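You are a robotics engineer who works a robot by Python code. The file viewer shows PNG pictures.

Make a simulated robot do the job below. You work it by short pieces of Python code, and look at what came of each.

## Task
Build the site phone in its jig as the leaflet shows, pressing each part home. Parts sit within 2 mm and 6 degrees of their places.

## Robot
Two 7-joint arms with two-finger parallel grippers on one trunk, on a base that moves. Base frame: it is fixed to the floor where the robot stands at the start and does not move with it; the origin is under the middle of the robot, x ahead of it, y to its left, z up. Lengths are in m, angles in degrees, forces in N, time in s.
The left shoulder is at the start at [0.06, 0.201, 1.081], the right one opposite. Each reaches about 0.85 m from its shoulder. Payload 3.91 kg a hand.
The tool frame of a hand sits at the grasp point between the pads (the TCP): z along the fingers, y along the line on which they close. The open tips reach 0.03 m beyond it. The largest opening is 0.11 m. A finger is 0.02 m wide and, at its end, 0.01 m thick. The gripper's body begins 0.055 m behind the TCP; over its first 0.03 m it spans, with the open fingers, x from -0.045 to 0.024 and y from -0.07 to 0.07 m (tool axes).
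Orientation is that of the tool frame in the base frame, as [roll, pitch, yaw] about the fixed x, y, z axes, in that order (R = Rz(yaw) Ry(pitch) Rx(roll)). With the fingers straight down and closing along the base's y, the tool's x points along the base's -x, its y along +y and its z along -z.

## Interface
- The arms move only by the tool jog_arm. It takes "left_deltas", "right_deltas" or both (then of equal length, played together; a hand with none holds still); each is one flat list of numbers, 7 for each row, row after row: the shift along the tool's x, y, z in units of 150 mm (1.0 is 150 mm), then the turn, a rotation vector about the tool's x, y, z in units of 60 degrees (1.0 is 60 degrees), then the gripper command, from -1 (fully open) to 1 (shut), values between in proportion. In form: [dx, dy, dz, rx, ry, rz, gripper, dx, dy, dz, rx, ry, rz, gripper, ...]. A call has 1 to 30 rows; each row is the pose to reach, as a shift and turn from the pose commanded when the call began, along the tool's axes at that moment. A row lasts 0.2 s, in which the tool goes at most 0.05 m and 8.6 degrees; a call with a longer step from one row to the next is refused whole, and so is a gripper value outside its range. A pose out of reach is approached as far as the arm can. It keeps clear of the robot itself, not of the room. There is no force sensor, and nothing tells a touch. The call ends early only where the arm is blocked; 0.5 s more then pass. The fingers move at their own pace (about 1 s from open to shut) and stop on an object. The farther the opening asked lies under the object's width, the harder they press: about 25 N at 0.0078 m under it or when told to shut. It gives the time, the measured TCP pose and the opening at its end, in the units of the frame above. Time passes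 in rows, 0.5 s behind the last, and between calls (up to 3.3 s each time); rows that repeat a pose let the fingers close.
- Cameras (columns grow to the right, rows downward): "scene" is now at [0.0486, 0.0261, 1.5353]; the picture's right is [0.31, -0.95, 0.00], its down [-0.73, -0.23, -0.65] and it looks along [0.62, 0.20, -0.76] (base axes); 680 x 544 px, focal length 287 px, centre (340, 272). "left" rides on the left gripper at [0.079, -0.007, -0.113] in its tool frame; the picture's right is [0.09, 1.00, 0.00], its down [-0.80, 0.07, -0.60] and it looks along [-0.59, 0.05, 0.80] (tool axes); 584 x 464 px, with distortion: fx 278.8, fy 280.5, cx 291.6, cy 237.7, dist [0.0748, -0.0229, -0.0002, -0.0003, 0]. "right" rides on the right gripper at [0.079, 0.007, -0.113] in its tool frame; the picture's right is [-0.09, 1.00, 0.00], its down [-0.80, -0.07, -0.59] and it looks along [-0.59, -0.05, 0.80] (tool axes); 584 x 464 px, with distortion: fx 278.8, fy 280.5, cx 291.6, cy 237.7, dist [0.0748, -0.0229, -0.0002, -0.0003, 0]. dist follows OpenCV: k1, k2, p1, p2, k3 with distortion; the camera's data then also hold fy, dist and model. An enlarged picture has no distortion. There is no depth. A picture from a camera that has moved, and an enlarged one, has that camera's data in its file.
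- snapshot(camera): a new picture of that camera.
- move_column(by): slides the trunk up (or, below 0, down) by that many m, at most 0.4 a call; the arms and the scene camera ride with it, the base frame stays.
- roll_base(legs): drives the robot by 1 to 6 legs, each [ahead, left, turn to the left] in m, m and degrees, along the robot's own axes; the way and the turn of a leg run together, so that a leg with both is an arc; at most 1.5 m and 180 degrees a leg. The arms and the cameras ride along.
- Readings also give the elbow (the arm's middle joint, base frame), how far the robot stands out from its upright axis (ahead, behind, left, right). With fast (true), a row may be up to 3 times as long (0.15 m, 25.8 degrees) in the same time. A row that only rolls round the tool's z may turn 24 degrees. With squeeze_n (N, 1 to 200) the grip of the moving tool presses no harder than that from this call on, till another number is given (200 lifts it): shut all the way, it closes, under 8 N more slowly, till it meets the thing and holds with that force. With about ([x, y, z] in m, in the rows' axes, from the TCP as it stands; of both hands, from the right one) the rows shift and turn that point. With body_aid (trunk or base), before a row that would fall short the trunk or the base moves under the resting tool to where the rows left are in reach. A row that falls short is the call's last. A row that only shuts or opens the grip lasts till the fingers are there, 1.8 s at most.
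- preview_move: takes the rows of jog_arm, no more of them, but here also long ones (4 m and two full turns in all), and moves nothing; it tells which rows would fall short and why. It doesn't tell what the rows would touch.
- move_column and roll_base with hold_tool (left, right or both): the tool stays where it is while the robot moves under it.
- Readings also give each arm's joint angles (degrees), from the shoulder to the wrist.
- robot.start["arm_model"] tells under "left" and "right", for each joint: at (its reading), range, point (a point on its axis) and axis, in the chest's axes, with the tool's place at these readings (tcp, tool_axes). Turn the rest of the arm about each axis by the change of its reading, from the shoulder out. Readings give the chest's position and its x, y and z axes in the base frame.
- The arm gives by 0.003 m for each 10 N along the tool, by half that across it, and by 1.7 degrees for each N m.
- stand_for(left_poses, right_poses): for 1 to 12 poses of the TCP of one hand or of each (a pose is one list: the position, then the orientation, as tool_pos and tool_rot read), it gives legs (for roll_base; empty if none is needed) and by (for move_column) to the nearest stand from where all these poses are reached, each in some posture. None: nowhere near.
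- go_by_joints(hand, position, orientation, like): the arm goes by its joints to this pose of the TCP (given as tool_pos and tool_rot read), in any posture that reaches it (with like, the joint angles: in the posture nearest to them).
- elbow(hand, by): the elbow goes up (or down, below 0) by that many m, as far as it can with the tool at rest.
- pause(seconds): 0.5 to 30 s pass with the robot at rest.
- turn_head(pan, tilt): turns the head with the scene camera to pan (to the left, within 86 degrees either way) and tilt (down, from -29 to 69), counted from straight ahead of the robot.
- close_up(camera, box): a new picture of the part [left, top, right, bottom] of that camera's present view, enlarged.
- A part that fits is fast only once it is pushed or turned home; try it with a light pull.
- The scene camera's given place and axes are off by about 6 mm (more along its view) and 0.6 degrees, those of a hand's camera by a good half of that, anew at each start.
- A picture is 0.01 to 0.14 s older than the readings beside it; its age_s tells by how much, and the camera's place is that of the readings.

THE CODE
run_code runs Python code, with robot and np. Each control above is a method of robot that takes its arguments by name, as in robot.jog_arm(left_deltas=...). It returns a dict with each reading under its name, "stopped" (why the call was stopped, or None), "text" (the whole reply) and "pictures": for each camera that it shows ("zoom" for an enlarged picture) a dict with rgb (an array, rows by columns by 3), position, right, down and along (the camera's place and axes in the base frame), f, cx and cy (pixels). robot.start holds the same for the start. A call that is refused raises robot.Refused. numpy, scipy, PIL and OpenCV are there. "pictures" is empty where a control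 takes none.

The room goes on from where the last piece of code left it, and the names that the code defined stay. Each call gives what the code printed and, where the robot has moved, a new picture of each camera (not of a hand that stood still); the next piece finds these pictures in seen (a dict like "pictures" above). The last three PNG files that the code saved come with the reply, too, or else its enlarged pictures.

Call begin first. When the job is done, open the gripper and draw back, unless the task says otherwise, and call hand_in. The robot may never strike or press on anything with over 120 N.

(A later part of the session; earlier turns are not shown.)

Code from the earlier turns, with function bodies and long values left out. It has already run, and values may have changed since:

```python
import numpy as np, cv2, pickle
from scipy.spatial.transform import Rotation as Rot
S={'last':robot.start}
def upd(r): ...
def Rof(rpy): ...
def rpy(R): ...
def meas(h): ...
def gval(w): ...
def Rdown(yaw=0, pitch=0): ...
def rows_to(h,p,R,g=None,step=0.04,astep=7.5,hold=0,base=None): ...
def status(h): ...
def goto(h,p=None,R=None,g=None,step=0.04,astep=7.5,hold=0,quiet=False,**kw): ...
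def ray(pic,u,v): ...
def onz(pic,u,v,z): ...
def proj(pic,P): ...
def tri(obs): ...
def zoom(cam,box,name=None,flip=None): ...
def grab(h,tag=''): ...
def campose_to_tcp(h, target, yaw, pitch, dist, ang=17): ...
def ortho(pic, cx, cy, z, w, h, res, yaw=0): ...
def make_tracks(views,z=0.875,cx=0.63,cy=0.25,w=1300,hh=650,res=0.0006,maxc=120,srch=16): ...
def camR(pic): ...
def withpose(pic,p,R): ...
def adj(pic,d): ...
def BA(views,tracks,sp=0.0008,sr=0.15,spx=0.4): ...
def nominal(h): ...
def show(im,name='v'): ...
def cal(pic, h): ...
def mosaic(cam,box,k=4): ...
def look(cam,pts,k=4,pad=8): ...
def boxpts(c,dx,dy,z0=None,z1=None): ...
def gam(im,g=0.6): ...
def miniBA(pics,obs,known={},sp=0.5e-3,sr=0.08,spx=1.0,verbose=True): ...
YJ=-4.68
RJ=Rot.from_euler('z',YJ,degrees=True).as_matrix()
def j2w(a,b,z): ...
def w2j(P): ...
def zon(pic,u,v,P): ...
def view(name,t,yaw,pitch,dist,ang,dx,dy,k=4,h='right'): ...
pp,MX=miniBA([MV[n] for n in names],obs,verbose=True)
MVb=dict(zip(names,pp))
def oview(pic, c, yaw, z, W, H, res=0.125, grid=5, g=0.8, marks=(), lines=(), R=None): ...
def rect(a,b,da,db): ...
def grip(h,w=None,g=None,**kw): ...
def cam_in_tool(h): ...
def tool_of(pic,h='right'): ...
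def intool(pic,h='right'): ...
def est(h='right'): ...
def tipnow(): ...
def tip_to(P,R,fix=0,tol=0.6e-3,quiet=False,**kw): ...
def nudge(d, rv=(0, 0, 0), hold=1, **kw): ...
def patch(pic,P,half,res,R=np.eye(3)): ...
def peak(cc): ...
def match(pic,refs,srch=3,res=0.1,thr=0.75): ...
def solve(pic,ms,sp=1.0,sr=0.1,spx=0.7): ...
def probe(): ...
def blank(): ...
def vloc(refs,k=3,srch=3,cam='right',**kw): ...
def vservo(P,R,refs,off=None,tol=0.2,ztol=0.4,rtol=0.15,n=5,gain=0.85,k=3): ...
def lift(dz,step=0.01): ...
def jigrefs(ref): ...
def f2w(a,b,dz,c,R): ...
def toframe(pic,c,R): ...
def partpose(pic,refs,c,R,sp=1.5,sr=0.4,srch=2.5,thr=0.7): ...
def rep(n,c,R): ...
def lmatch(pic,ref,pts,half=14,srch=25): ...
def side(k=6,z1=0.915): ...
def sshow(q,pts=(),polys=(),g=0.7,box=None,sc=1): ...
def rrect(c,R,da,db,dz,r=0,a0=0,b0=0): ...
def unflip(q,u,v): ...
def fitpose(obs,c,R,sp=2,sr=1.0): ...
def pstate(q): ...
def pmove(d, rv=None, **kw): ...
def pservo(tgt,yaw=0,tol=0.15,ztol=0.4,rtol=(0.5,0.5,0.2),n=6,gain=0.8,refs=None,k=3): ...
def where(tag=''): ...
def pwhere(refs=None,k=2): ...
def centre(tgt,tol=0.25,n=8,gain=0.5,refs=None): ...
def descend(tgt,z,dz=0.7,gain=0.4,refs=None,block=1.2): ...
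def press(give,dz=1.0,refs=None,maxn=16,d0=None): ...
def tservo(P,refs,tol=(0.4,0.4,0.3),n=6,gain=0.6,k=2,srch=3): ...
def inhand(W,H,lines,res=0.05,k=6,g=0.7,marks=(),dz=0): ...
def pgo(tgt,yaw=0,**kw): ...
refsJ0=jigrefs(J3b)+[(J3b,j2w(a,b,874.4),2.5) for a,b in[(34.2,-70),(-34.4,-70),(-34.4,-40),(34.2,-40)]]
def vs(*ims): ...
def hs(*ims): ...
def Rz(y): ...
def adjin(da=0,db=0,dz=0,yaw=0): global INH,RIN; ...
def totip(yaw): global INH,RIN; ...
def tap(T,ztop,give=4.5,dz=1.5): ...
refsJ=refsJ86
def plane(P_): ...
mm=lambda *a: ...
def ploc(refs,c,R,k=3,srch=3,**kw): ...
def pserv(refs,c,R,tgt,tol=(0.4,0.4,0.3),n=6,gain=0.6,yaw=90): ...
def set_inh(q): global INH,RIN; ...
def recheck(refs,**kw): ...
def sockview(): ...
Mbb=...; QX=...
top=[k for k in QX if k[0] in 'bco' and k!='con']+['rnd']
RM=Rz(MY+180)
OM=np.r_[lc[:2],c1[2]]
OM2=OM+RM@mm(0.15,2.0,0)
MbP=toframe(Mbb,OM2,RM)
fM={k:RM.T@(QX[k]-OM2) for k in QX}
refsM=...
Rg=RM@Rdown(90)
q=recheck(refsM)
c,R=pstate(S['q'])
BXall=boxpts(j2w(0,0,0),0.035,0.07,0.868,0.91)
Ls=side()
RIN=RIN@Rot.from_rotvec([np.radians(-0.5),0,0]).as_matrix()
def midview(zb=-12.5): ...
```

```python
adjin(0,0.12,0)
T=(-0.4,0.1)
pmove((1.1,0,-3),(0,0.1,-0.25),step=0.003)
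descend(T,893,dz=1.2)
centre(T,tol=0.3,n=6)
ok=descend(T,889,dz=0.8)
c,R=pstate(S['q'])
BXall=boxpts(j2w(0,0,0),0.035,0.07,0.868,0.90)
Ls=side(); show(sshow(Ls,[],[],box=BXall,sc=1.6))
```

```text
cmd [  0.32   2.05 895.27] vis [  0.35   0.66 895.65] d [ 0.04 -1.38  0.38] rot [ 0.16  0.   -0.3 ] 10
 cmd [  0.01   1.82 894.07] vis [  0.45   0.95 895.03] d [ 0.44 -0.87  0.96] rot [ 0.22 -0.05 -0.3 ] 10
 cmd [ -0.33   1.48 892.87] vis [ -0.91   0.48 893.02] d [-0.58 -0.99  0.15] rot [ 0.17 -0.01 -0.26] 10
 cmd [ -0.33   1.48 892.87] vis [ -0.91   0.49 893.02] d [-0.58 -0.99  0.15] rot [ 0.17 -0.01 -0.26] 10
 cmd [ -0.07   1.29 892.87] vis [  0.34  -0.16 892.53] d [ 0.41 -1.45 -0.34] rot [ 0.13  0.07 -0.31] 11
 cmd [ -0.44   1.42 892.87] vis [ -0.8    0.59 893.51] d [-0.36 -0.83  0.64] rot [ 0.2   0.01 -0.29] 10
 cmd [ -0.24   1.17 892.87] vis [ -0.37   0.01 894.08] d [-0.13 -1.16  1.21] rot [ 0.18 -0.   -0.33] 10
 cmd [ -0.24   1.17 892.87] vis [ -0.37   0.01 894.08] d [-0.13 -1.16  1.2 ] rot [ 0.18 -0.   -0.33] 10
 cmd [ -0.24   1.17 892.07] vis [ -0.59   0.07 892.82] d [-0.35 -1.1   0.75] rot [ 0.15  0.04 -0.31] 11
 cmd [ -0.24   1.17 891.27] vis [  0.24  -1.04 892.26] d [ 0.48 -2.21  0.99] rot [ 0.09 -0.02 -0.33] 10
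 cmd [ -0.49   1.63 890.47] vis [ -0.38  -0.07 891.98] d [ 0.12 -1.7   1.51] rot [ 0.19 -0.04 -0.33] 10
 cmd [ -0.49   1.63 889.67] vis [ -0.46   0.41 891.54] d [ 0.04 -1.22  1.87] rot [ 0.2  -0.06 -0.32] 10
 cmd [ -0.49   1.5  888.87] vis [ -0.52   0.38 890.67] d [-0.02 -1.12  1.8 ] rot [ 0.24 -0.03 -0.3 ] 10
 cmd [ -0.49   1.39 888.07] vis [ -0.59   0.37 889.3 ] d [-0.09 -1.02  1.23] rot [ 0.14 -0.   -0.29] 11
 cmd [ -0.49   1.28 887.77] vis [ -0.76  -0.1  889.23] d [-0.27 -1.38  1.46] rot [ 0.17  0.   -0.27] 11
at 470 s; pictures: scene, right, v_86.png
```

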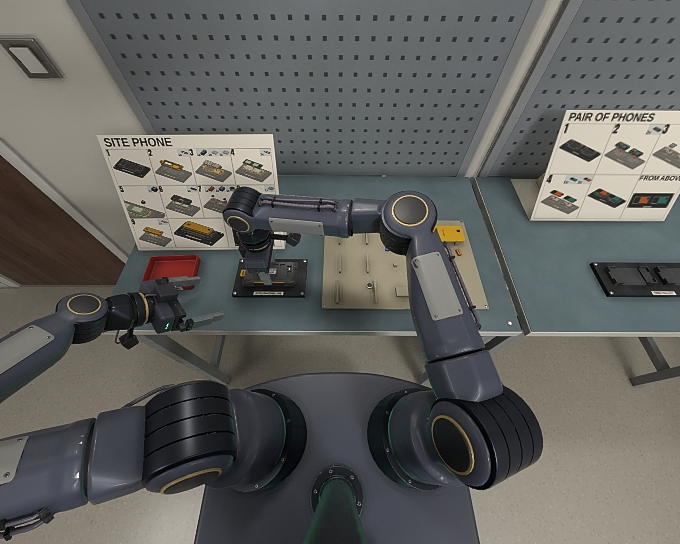

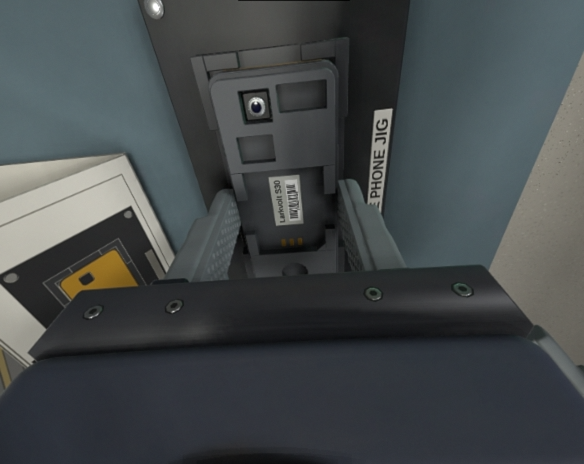

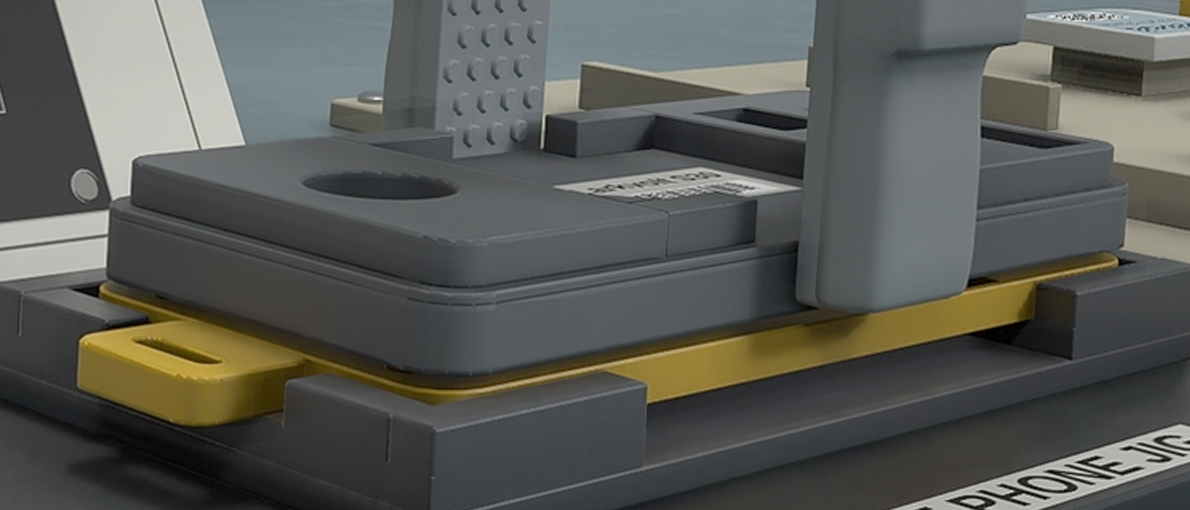

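```python
pmove((0.2,0.1,-0.5))
v,cc=press(8,dz=1.0,d0=1.0)
Ls=side(); im1=sshow(Ls,[],[],box=BXall,sc=1.3)
pmove((0,0,v[2]-cc[2]-1),step=0.003); pwhere()
pmove((0,0,1.8),step=0.001); pwhere()
Ls=side(); im2=sshow(Ls,[],[],box=BXall,sc=1.3)
show(vs(im1,im2))
```

```text
cmd [ -0.29   1.38 887.27] vis [  0.27  -0.44 888.35] d [ 0.56 -1.82  1.08] rot [ 0.24  0.03 -0.32] 10
 cmd [ -0.29   1.38 886.27] vis [ -0.15  -0.11 887.89] d [ 0.15 -1.5   1.62] rot [ 0.24 -0.02 -0.28] 9
 cmd [ -0.29   1.38 885.27] vis [ -0.15  -0.11 887.84] d [ 0.14 -1.49  2.57] rot [ 0.26 -0.11 -0.29] 11
 cmd [ -0.29   1.38 884.27] vis [ -0.13  -0.11 887.8 ] d [ 0.16 -1.49  3.53] rot [ 0.26 -0.12 -0.29] 11
 cmd [ -0.29   1.38 883.27] vis [ -0.18  -0.13 887.81] d [ 0.12 -1.51  4.54] rot [ 0.33 -0.25 -0.3 ] 10
 cmd [ -0.29   1.38 882.27] vis [ -0.19  -0.11 887.74] d [ 0.11 -1.49  5.47] rot [ 0.32 -0.19 -0.31] 11
 cmd [ -0.29   1.38 881.27] vis [ -0.18  -0.08 887.79] d [ 0.12 -1.47  6.52] rot [ 0.34 -0.25 -0.31] 11
 cmd [ -0.29   1.38 880.27] vis [ -0.23  -0.05 887.74] d [ 0.07 -1.43  7.47] rot [ 0.31 -0.26 -0.35] 11
 cmd [ -0.29   1.38 879.27] vis [ -0.26   0.05 887.69] d [ 0.04 -1.34  8.43] rot [ 0.33 -0.28 -0.35] 11
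 cmd [ -0.29   1.38 878.27] vis [ -0.3    0.11 887.69] d [-0.01 -1.27  9.42] rot [ 0.34 -0.27 -0.36] 10
 cmd [ -0.29   1.38 886.69] vis [ -0.15   0.22 887.99] d [ 0.15 -1.16  1.3 ] rot [ 0.09 -0.1  -0.29] 9
 cmd [ -0.29   1.38 888.49] vis [ -0.33  -0.07 889.32] d [-0.03 -1.45  0.83] rot [ 0.05 -0.04 -0.29] 10
at 477 s; pictures: scene, v_87.png
```

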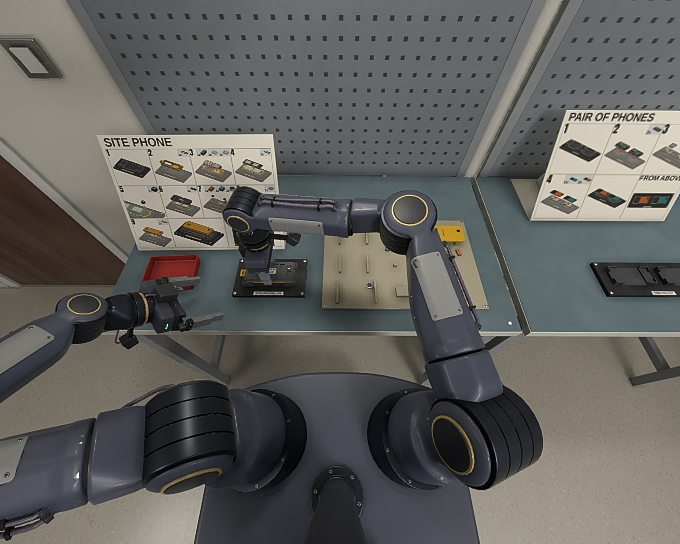

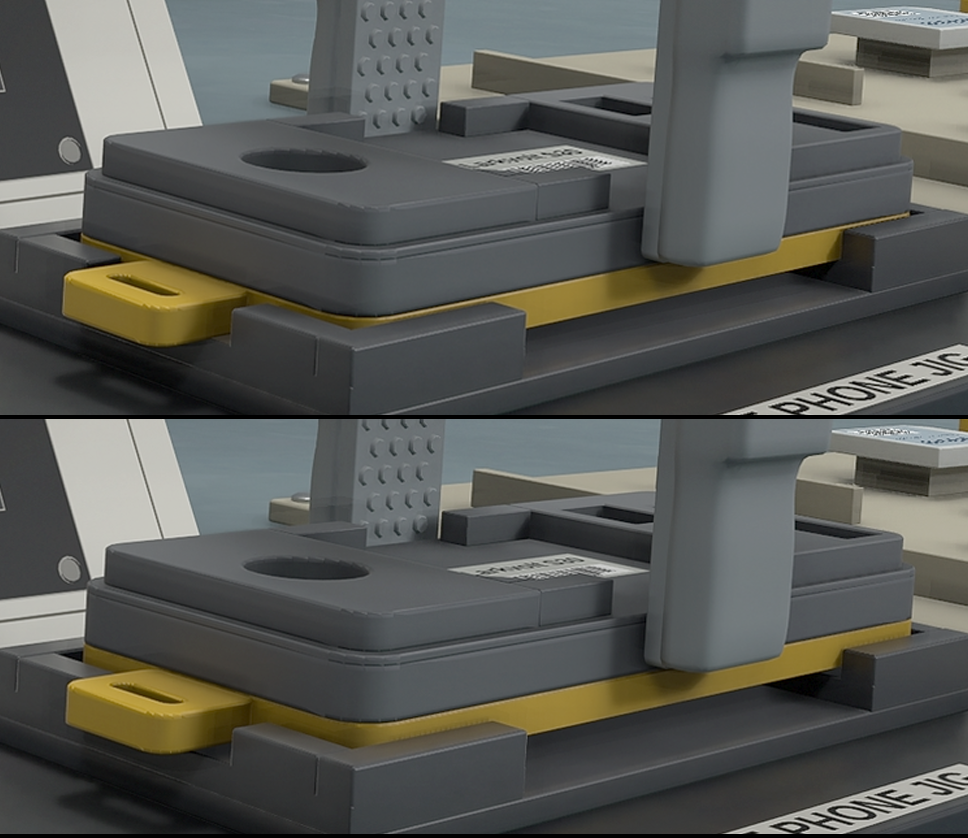

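```python
pmove((0.2,0.1,-2.2),step=0.001); pwhere()
pmove((0,0,-1.5),step=0.001); pwhere()
pmove((0,0,1.5),step=0.001); pwhere()
grip('right',0.070)
pmove((0,0,20),step=0.005); totip(90)
pgo((0,0,935),hold=2,step=0.02)
q=vloc(refsJ,4); qM=q; print(q['n'])
cM,RMj=partpose(q,refsM,j2w(0,0,887.9),RJ,sp=(1,1,0.3),sr=(0.05,0.05,0.7)); rep('mid',cM,RMj)
POCK=[rect(11.1,-33.05,17,13),rect(-11.85,-53.1,21,10.8),rect(0,47.1,16.6,16.6),rect(0,4,40.6,52.8),rect(0,0,52,124)]
show(oview(q,j2w(0,0,0),YJ,0.8879,150,70,res=0.11,g=0.55,lines=POCK))
```

```text
cmd [ -0.09   1.48 886.29] vis [ -0.33  -0.05 887.88] d [-0.23 -1.53  1.59] rot [ 0.23 -0.1  -0.3 ] 10
 cmd [ -0.09   1.48 884.79] vis [ -0.32  -0.01 887.77] d [-0.22 -1.5   2.97] rot [ 0.25 -0.15 -0.31] 11
 cmd [ -0.09   1.48 886.29] vis [ -0.29   0.04 887.84] d [-0.19 -1.44  1.55] rot [ 0.22 -0.11 -0.31] 10
width 0.0702 None
12
  part: n 17 res [0.1 0.3 0.3 0.  2.2 1.7 0.6 0.4 2.  0.7 1.5 0.9 1.5 0.2 0.1 0.2 0.1] shift [-0.02  0.39 -0.1 ] turn [ 0.01 -0.   -0.33]
mid [ -0.02   0.39 887.8 ] rot [ 0.01 -0.   -0.33]
at 484 s; pictures: scene, right, v_88.png
```

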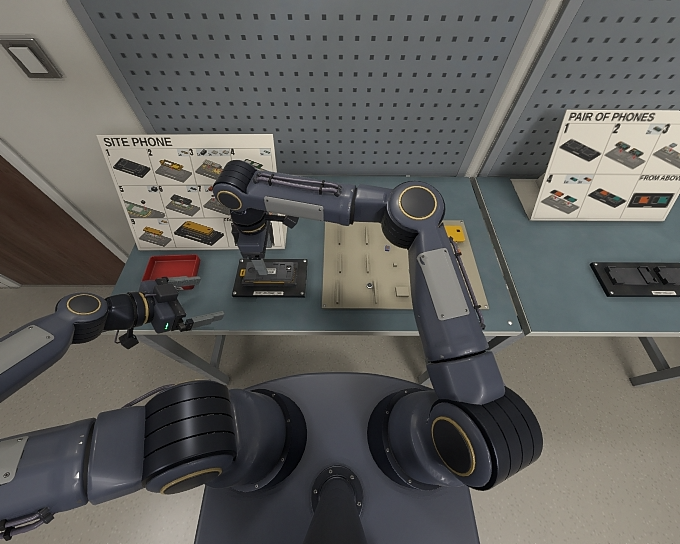

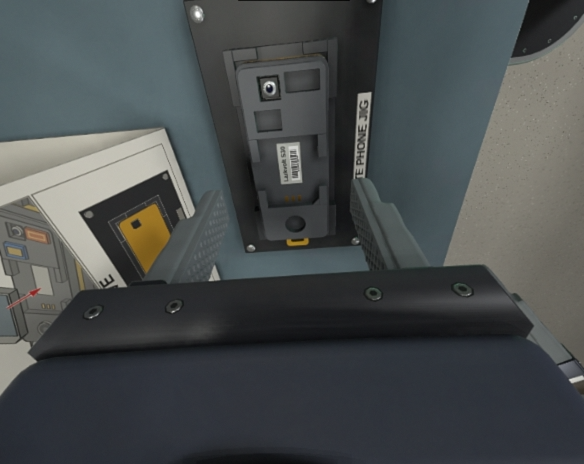

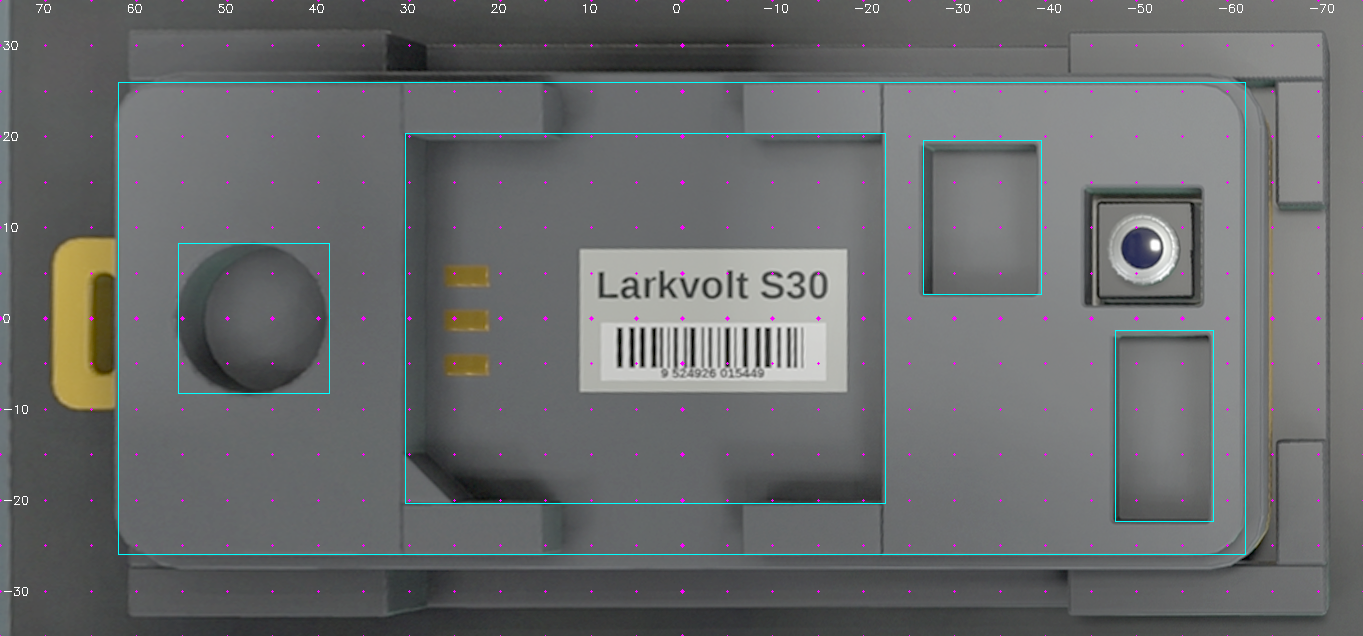

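```python
Rt_=MVb['Rtop']
oc=[onz(Rt_,u,v,0.862) for u,v in[(294,398),(318,389),(355,462),(334,471)]]; OC=np.mean(oc,0); d=oc[2]+oc[3]-oc[0]-oc[1]; OY=np.degrees(np.arctan2(d[1],d[0])); print(OC,OY)
lift(0.03,0.02); grip('right',0.06)
tip_to([0.62,0.2,0.96],Rdown(40),quiet=True)
P,R=campose_to_tcp('right',OC,OY,-35,0.21,26); print(P)
r=goto('right',P+[0,0,0.03],R,quiet=True)
r=goto('right',P,R,hold=2,step=0.02)
Oa=look('right',boxpts(OC,0.03,0.035,0.855,0.865),6); 
r=goto('right',P+[0,0,0.02],R,quiet=True)
grip('right',0.03)
tip_to([OC[0],OC[1],0.89],Rdown(OY),hold=2)
Ob=mosaic('right',[130,0,450,275],3); Oc=look('right',boxpts(OC,0.015,0.015),6)
show(hs(gam(Oa['rgb'],0.7),gam(Oc['rgb'],0.7))); show(gam(Ob['rgb'],0.7))
```

```text
[ 0.6556 -0.0696  0.862 ] 8.1237220617179
width 0.0603 None
[ 0.603  -0.0842  0.9166]
right pos [ 0.6013 -0.0831  0.917 ] rot [179.8, 34.7, -172.2] w 0.0603 err mm [-1.6819  1.0566  0.4416] stop None
width 0.0303 None
 tip [654.4 -69.1 890. ] err [ 1.2 -0.5 -0. ] rot err [-0.09 -0.11  0.15]
at 495 s; pictures: scene, right, v_89.png, v_90.png
```

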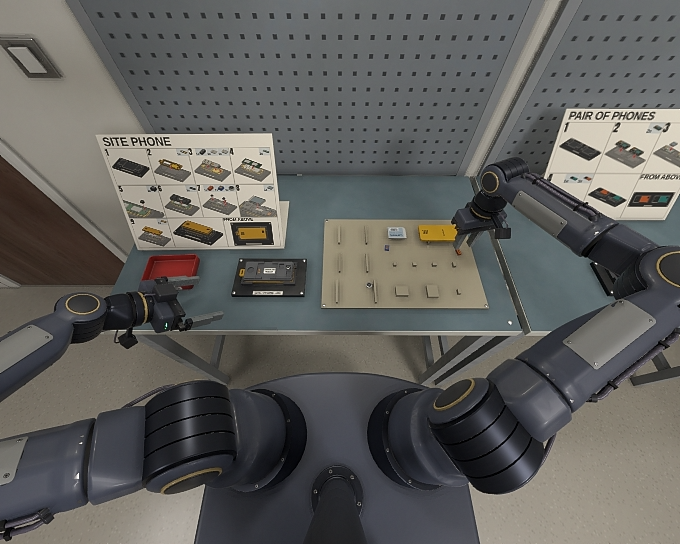

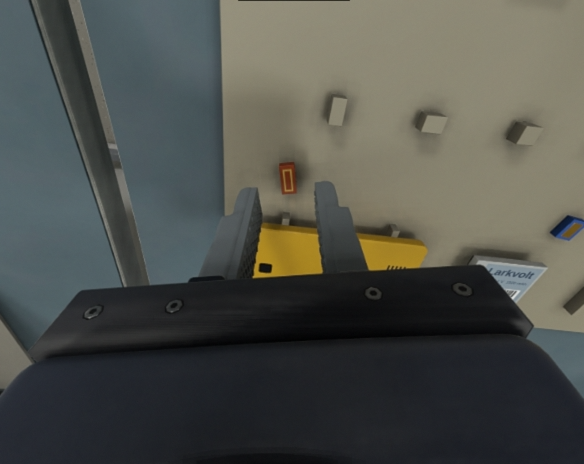

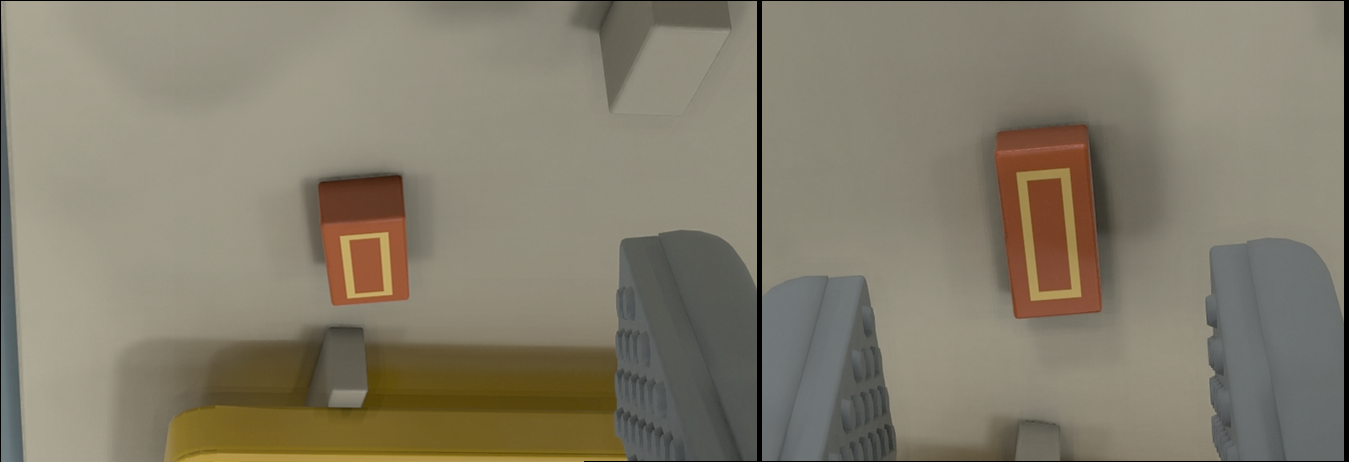

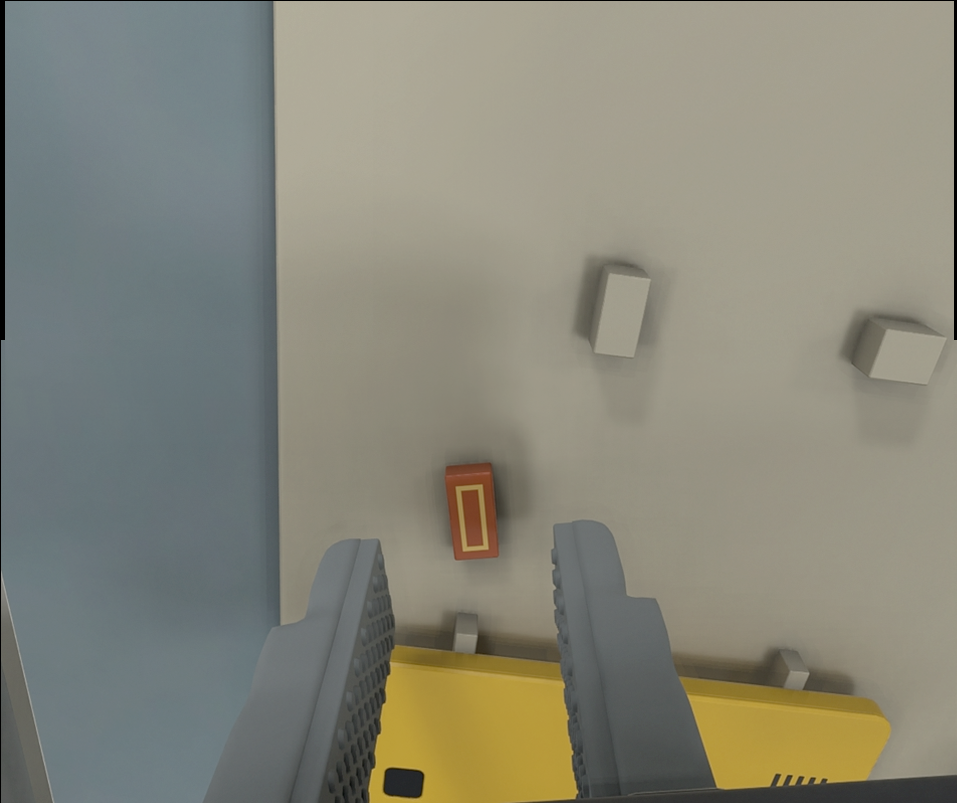

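```python
obs=dict(o1={0:(340,236),1:(456,486),2:(294,398)},o2={0:(388,233),1:(483,484),2:(318,389)},o3={0:(392,295),1:(489,550),2:(355,462)},o4={0:(346,298),1:(463,551),2:(334,471)},
p1={0:(652,26),1:(609,273),2:(326,129),3:(448,632)},p2={0:(729,29),1:(650,278),2:(366,125),3:(485,628)},p3={0:(683,115),1:(634,357),2:(387,211),3:(508,666)},p4={0:(611,111),1:(595,352),2:(349,215),3:(472,670)},win={1:(404,783),2:(365,742),3:(527,911)})
(Oab,Obb,_,_),OX=miniBA([Oa,Ob,MVb['Rtop'],MVb['Rfront']],obs,sp=[.6e-3,.6e-3]+[.1e-3]*2,sr=[.08,.08]+[.02]*2)
OC=np.mean([OX[k] for k in('o1','o2','o3','o4')],0); d=OX['o3']+OX['o4']-OX['o1']-OX['o2']; OY=np.degrees(np.arctan2(d[1],d[0])); print(OC,OY)
print('bottom',zon(Oab,319,182,onz(Oab,322,224,OC[2])))
Ocb=withpose(Oc,Obb['position'],camR(Obb))
show(oview(Ocb,OC,OY,OC[2],24,30,res=0.05,lines=[rect(0,0,20,10)]))
```

```text
pose corr [[-0.83 -0.2   0.31  0.15 -0.54 -0.29]
 [ 0.05  0.   -0.12  0.18 -0.33  0.63]
 [ 0.04 -0.02  0.01  0.04  0.13  0.07]
 [-0.02  0.02 -0.01 -0.08 -0.07 -0.05]]
o1 [648.2 -73.3 862.1] res [0.2 0.3 0.5]
o2 [647.5 -67.6 862.2] res [0.2 0.3 0.1]
o3 [662.8 -65.6 862.1] res [0.2 0.6 0.5]
o4 [663.8 -71.3 861.8] res [0.6 0.9 0.8]
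p1 [605.5 -46.9 865.4] res [0.4 0.3 0.8 1. ]
p2 [606.1 -39.3 865.2] res [0.2 1.4 0.1 2.2]
p3 [619.5 -40.2 865.5] res [0.7 0.5 1.  1.5]
p4 [618.9 -47.9 865.4] res [0.5 0.9 0.4 2.3]
win [722.4 -83.9 873.9] res [0.3 0.2 0.3]
[ 0.6556 -0.0694  0.8621] 7.459991635290213
bottom [ 0.6456 -0.0756  0.8564]
at 495 s; pictures: v_91.png
```

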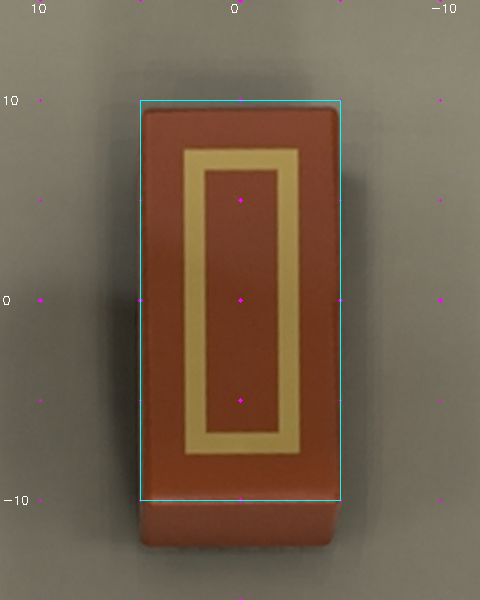

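```python
OY+=0.3; OC=OC+Rz(OY)@mm(-0.05,-0.08,0)
refsO=[(Obb,OX[k],2.5) for k in('o1','o2','o3','o4','p1','p2','p3','p4')]+[(Obb,OX['win'],6)]+[(Obb,onz(Obb,u,v,0.8655),3) for u,v in[(887,330),(868,377),(928,384)]]
grip('right',0.02)
tip_to([OC[0],OC[1],0.867],Rdown(OY),hold=2,step=0.01)
q=tservo([OC[0],OC[1],0.866],refsO,tol=(0.6,0.6,1))
q=tservo([OC[0],OC[1],0.8594],refsO,tol=(0.6,0.5,0.3),n=8)
r=grip('right',0.002,squeeze_n=15)
q=vloc(refsO[4:],3); pt,Rt=tool_of(q)
INH=Rt.T@(OC-pt); RIN=Rt.T@Rz(OY); print(INH*1e3)
lift(0.008,0.003); lift(0.06,0.02)
pgo((-12,-100,945))
pgo((-12,-53,905),hold=2,step=0.02)
refsJ=refsJ0
v,cc=pwhere(k=3)
pmove((-12-v[0],-52.95-v[1],897-v[2]),step=0.004)
def pockview(T,da,db,h,W=36,H=44,shape=None):
    v,cc=pwhere(k=3); q=S['q']; c,R=pstate(q)
    q6=look('right',boxpts(j2w(*T,890),H/2e3,W/2e3),6); q6=withpose(q6,q['position'],camR(q))
    im1=oview(q6,c,0,c[2],W,H,res=0.08,g=0.55,R=R,lines=[rect(0,0,da,db)])
    im2=oview(q6,j2w(*T,0),YJ,0.8879,W,H,res=0.08,g=0.55,lines=[rect(0,0,da+1,db+1)])
    Ls=side(); im3=sshow(Ls,[],[rrect(c,R,da,db,-h,shape or 0),rrect(j2w(*T,887.9),RJ,da+1,db+1,0,shape or 0)],box=boxpts(j2w(*T,0),0.018,0.018,0.882,0.905),sc=3,g=0.55)
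    show(hs(im1,im2,im3))
T=(-12.0,-52.95)
pockview(T,20,10,6)
```

```text
width 0.0205 None
 tip [655.2 -69.  866.7] err [ 0.3 -0.6  0.3] rot err [-0.09 -0.2  -0.24]
 tip [655.44 -70.36 865.99] err [0.09 0.84 0.01] rpy [0.12 0.18 7.94] n 11 res 0.11
 tip [655.36 -70.08 866.51] err [ 0.17  0.55 -0.51] rpy [0.11 0.14 7.94] n 11 res 0.11
 tip [655.36 -70.08 866.5 ] err [ 0.17  0.55 -7.1 ] rpy [0.11 0.14 7.94] n 11 res 0.1
 tip [654.72 -69.4  860.72] err [ 0.81 -0.13 -1.32] rpy [ 0.09 -0.01  7.91] n 11 res 0.19
 tip [655.68 -69.81 859.93] err [-0.15  0.29 -0.53] rpy [0.14 0.13 7.92] n 11 res 0.19
 tip [655.58 -69.77 859.56] err [-0.05  0.24 -0.16] rpy [0.14 0.14 7.91] n 11 res 0.16
width 0.0091 None
[-0.1497  0.2067 27.2403]
 cmd [-12. -53. 905.] vis [-11.43 -53.36 906.48] d [ 0.57 -0.36  1.48] rot [-0.18 -0.07 -0.08] 10
 cmd [-12.57 -52.59 895.52] vis [-12.8  -53.61 897.29] d [-0.23 -1.03  1.77] rot [-0.22 -0.01 -0.06] 10
at 508 s; pictures: scene, right, v_92.png
```

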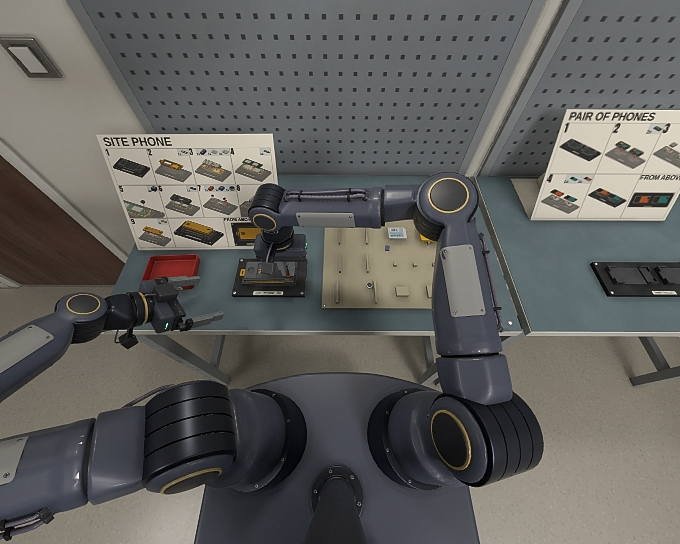

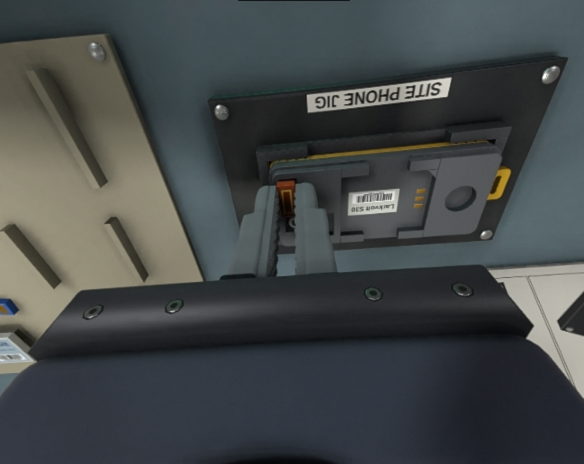

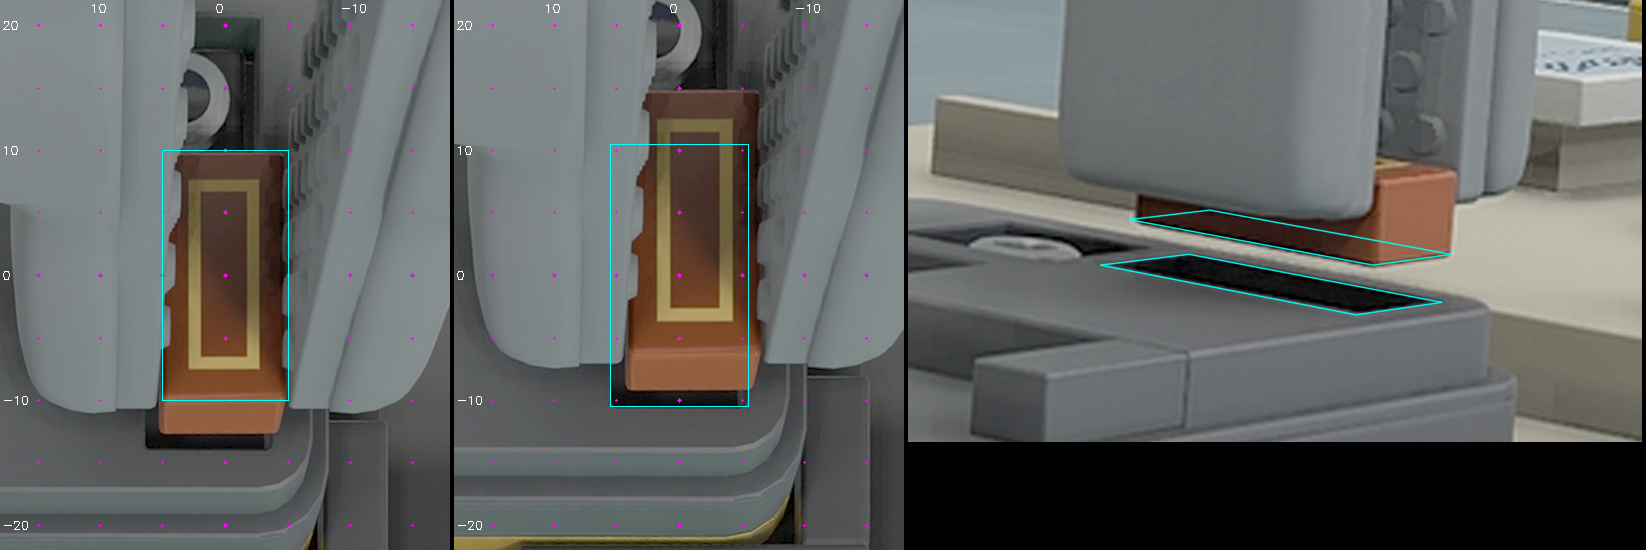

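```python
adjin(0.1,0.1,0)
pmove((0.7,0.55,-1.5))
descend(T,895,dz=1.0)
centre(T,tol=0.3,n=6)
ok=descend(T,890.9,dz=0.8,block=1.6)
pockview(T,20,10,6)
```

```text
cmd [-11.77 -51.94 894.02] vis [-11.78 -53.55 895.47] d [-0.   -1.61  1.45] rot [-0.16 -0.15 -0.06] 10
 cmd [-11.86 -51.7  893.55] vis [-11.98 -52.66 894.48] d [-0.12 -0.96  0.93] rot [-0.11 -0.07 -0.08] 9
 cmd [-11.86 -51.7  893.55] vis [-11.98 -52.66 894.47] d [-0.12 -0.96  0.93] rot [-0.11 -0.07 -0.08] 9
 cmd [-11.86 -51.7  893.55] vis [-11.98 -52.66 894.48] d [-0.12 -0.96  0.93] rot [-0.11 -0.06 -0.08] 9
 cmd [-11.86 -51.82 892.75] vis [-12.02 -52.62 893.92] d [-0.16 -0.8   1.17] rot [-0.19 -0.05 -0.09] 9
 cmd [-11.86 -51.95 891.95] vis [-12.21 -53.41 892.83] d [-0.35 -1.47  0.88] rot [-0.21 -0.07 -0.06] 9
 cmd [-11.78 -51.76 891.15] vis [-12.27 -53.15 892.48] d [-0.49 -1.39  1.33] rot [-0.1  -0.06 -0.07] 10
 cmd [-11.67 -51.76 890.35] vis [-12.41 -53.26 891.4 ] d [-0.74 -1.5   1.06] rot [-0.23 -0.1  -0.09] 10
 cmd [-11.5  -51.64 889.84] vis [-12.46 -53.27 891.06] d [-0.95 -1.64  1.22] rot [-0.2  -0.12 -0.09] 10
 cmd [-11.5  -51.64 889.84] vis [-12.46 -53.3  891.  ] d [-0.95 -1.67  1.15] rot [-0.21 -0.09 -0.08] 10
at 512 s; pictures: scene, right, v_93.png
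```

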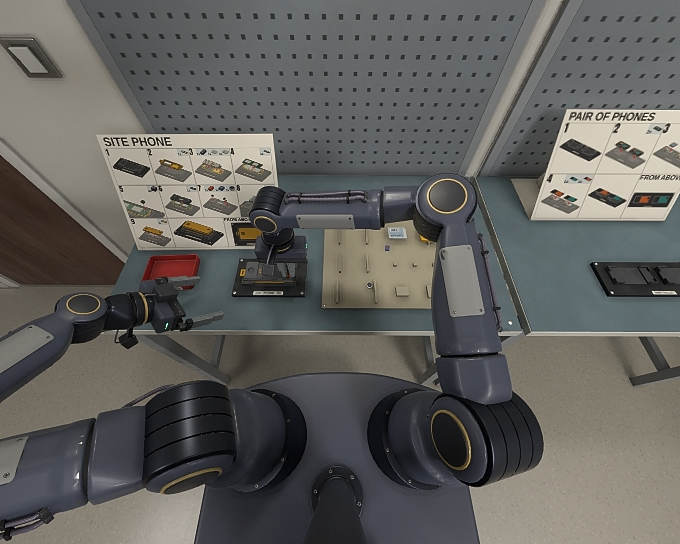

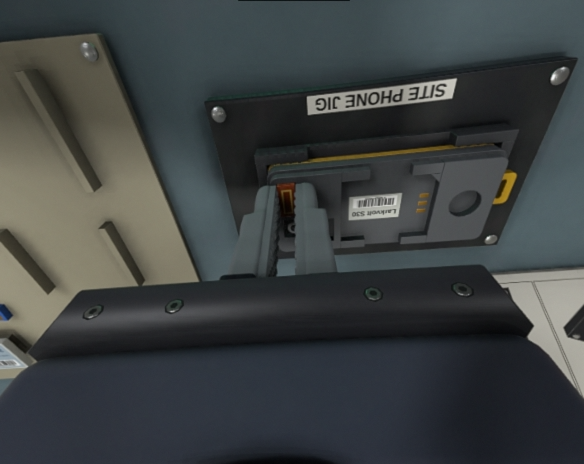

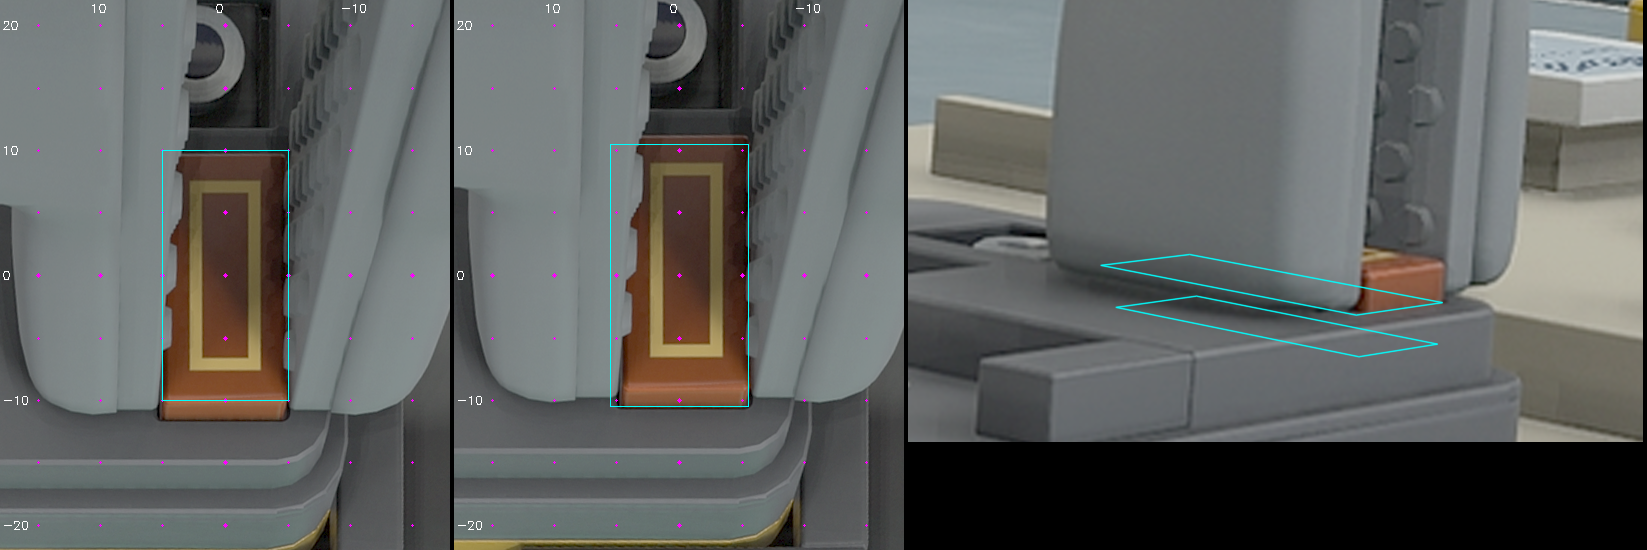

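```python
def release_press(T,wopen,ztop,yaw,give=8):
    grip('right',wopen,squeeze_n=25)
    pmove((0,0,9),step=0.004); totip(yaw)
    grip('right',g=1.0)
    v,cc=tap(T,ztop,give=give,dz=1.5)
    pmove((0,0,v[2]-cc[2]+4),step=0.004)
def pulltest(T,wopen,wshut,ztip,bx):
    grip('right',wopen,squeeze_n=25)
    descend(T,ztip,dz=1.0,block=1.8); centre(T,tol=0.45,n=3)
    grip('right',wshut,squeeze_n=8)
    Ls=side(); im1=sshow(Ls,box=bx,sc=2.2,g=0.55)
    pmove((0,0,2.0),step=0.001); pwhere()
    Ls=side(); im2=sshow(Ls,box=bx,sc=2.2,g=0.55)
    show(hs(im1,im2))
release_press(T,0.016,889.7,0)
pulltest(T,0.016,0.002,888.4,boxpts(j2w(-15,-52,0),0.02,0.025,0.872,0.896))
```

```text
width 0.0159 None
width 0.0 None
 cmd [-11.76 -51.59 896.78] vis [-12.99 -52.54 897.54] d [-1.23 -0.95  0.76] rot [-0.17  0.17 -0.16] 10
 cmd [-10.77 -52.   890.94] vis [-11.25 -53.7  892.5 ] d [-0.48 -1.71  1.57] rot [-0.15  0.19 -0.13] 10
 cmd [-10.77 -52.   889.44] vis [-11.55 -54.   890.61] d [-0.79 -2.    1.17] rot [-0.16  0.22 -0.15] 10
 cmd [-10.77 -52.   887.94] vis [-11.67 -54.06 889.97] d [-0.91 -2.07  2.04] rot [-0.14  0.2  -0.16] 10
 cmd [-10.77 -52.   886.44] vis [-11.42 -54.1  890.  ] d [-0.65 -2.1   3.56] rot [-0.26  0.27 -0.16] 10
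 cmd [-10.77 -52.   884.94] vis [-11.32 -54.15 889.78] d [-0.55 -2.15  4.84] rot [-0.19  0.22 -0.15] 10
 cmd [-10.77 -52.   883.44] vis [-11.36 -54.16 889.8 ] d [-0.59 -2.17  6.36] rot [ 0.08  0.18 -0.15] 10
 cmd [-10.77 -52.   881.94] vis [-11.36 -54.11 889.88] d [-0.59 -2.11  7.94] rot [ 0.08  0.15 -0.18] 10
 cmd [-10.77 -52.   880.44] vis [-11.37 -54.12 889.82] d [-0.6  -2.13  9.38] rot [ 0.05  0.11 -0.17] 10
 cmd [-10.77 -52.   878.94] vis [-11.34 -54.13 889.64] d [-0.57 -2.13 10.7 ] rot [ 0.14  0.13 -0.16] 10
width 0.0156 None
 cmd [-10.77 -52.   893.64] vis [-12.51 -53.57 894.09] d [-1.74 -1.57  0.45] rot [ 0.1   0.37 -0.14] 10
 cmd [-10.57 -51.75 892.64] vis [-11.63 -53.55 893.14] d [-1.07 -1.8   0.51] rot [ 0.07  0.33 -0.15] 10
 cmd [-10.71 -51.51 891.64] vis [-11.84 -53.31 892.44] d [-1.13 -1.8   0.8 ] rot [ 0.08  0.35 -0.14] 10
 cmd [-10.71 -51.37 890.64] vis [-11.83 -52.67 891.63] d [-1.12 -1.31  0.99] rot [ 0.09  0.37 -0.12] 10
 cmd [-10.71 -51.48 889.64] vis [-12.19 -53.18 890.63] d [-1.48 -1.7   0.99] rot [ 0.12  0.37 -0.12] 10
 cmd [-10.71 -51.38 888.64] vis [-12.04 -53.55 890.02] d [-1.33 -2.17  1.38] rot [ 0.08  0.34 -0.14] 10
 cmd [-10.71 -51.14 887.64] vis [-12.13 -52.9  889.3 ] d [-1.42 -1.76  1.66] rot [ 0.03  0.35 -0.16] 10
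 cmd [-10.71 -51.14 886.74] vis [-12.15 -52.72 888.69] d [-1.43 -1.57  1.95] rot [ 0.11  0.4  -0.17] 9
 cmd [-10.71 -51.24 886.45] vis [-12.17 -52.21 888.65] d [-1.46 -0.97  2.2 ] rot [ 0.1   0.41 -0.16] 10
 cmd [-10.71 -51.24 886.45] vis [-12.17 -52.21 888.66] d [-1.46 -0.97  2.21] rot [ 0.1   0.41 -0.16] 10
 cmd [-10.63 -51.61 886.45] vis [-11.69 -52.78 888.7 ] d [-1.06 -1.17  2.25] rot [ 0.14  0.35 -0.12] 10
width 0.0094 None
 cmd [-10.63 -51.61 888.45] vis [-11.41 -52.41 888.94] d [-0.79 -0.8   0.49] rot [-0.01  0.42 -0.15] 10
at 531 s; pictures: scene, v_94.png
```

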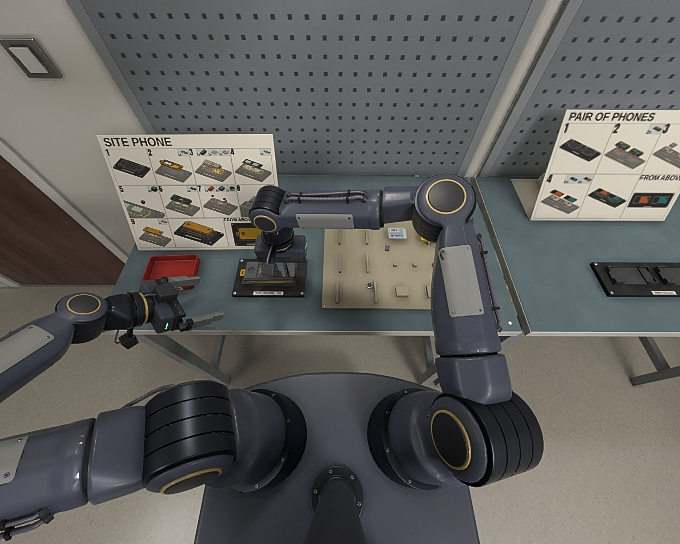

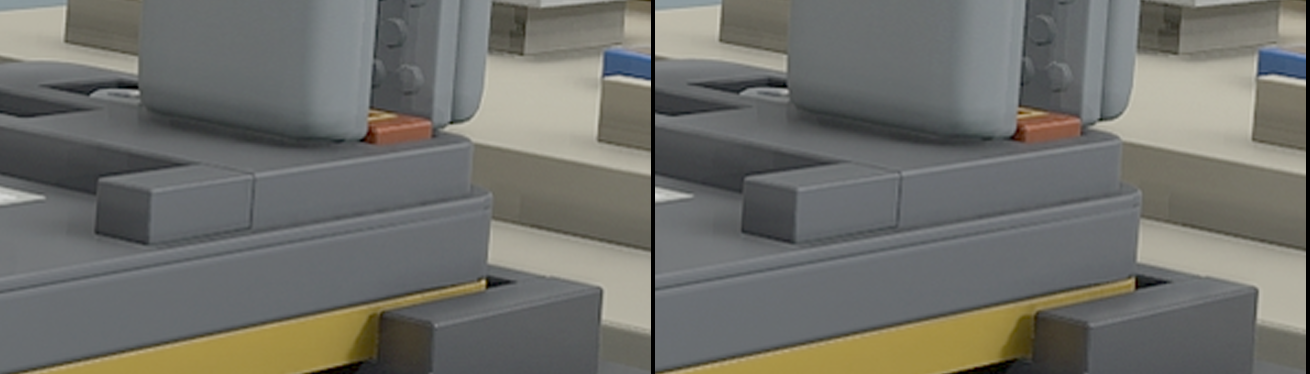

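```python
bx=boxpts(j2w(-15,-52,0),0.02,0.025,0.872,0.896)
Ls=side(); im1=sshow(Ls,box=bx,sc=2.2,g=0.55)
pmove((0,0,1.5),step=0.001); pwhere()
Ls=side(); im2=sshow(Ls,box=bx,sc=2.2,g=0.55)
show(hs(im1,im2))
```

```text
cmd [-10.63 -51.61 889.95] vis [-11.65 -53.26 890.57] d [-1.02 -1.65  0.62] rot [ 0.1   0.38 -0.13] 10
at 532 s; pictures: scene, v_95.png
```

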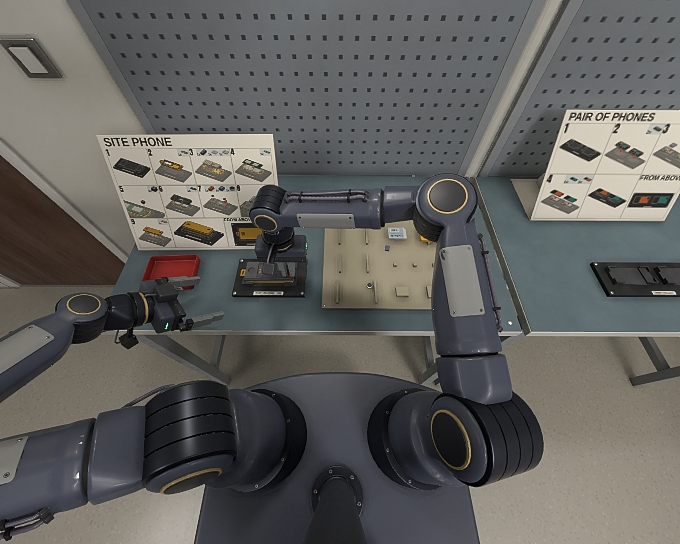

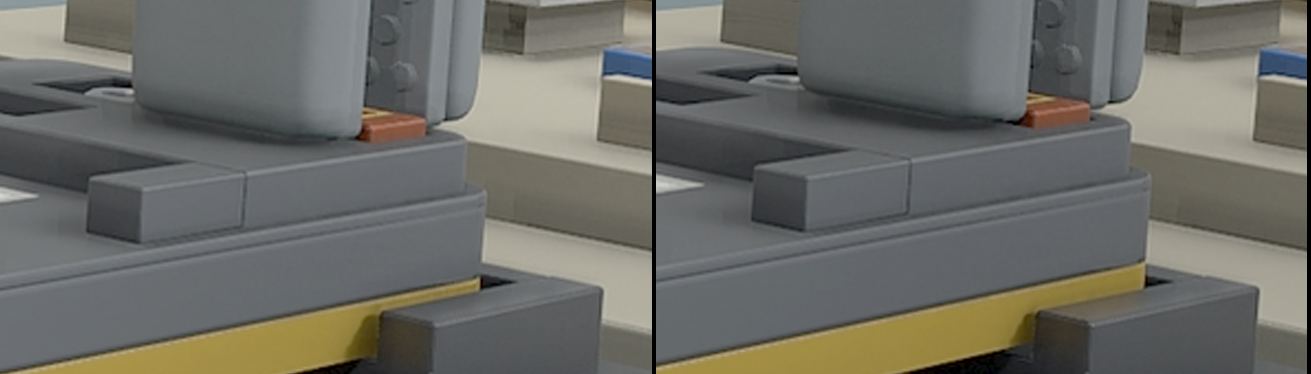

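```python
def setdown(wopen,dz):
    pmove((0,0,-dz),step=0.001); pwhere()
    grip('right',wopen,squeeze_n=25)
    pmove((0,0,10),step=0.004); pmove((0,0,35),step=0.015)
setdown(0.016,2.8)
BC=np.mean([MX[k] for k in('BRN','BLN','BLF','BRF')],0); d=MX['BLF']+MX['BRF']-MX['BRN']-MX['BLN']; BY=np.degrees(np.arctan2(d[1],d[0])); print(BC,BY)
grip('right',0.06)
P,R=campose_to_tcp('right',BC,BY,-35,0.21,26); print(P)
r=goto('right',P+[0,0,0.04],R,quiet=True)
r=goto('right',P,R,hold=2,step=0.02)
Ba=look('right',boxpts(BC,0.03,0.035,0.855,0.865),6); 
r=goto('right',P+[0,0,0.02],R,quiet=True)
grip('right',0.03)
tip_to([BC[0],BC[1],0.89],Rdown(BY),hold=2)
Bb=mosaic('right',[130,0,450,275],3); Bc=look('right',boxpts(BC,0.015,0.015),6)
show(hs(gam(Ba['rgb'],0.7),gam(Bc['rgb'],0.7))); show(gam(Bb['rgb'],0.7))
```

```text
cmd [-10.63 -51.61 887.15] vis [-11.72 -53.43 888.87] d [-1.09 -1.83  1.71] rot [ 0.07  0.45 -0.14] 10
width 0.0165 None
[0.6855 0.1329 0.8621] -12.932934561307755
width 0.0597 None
[0.6311 0.1382 0.9167]
right pos [0.6306 0.1381 0.9161] rot [-180.0, 35.0, 167.2] w 0.0597 err mm [-0.5195 -0.0522 -0.5997] stop None
width 0.03 None
 tip [683.8 132.6 890.5] err [ 1.6  0.3 -0.5] rot err [ 0.05 -0.24  0.05]
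at 543 s; pictures: scene, right, v_96.png, v_97.png
```

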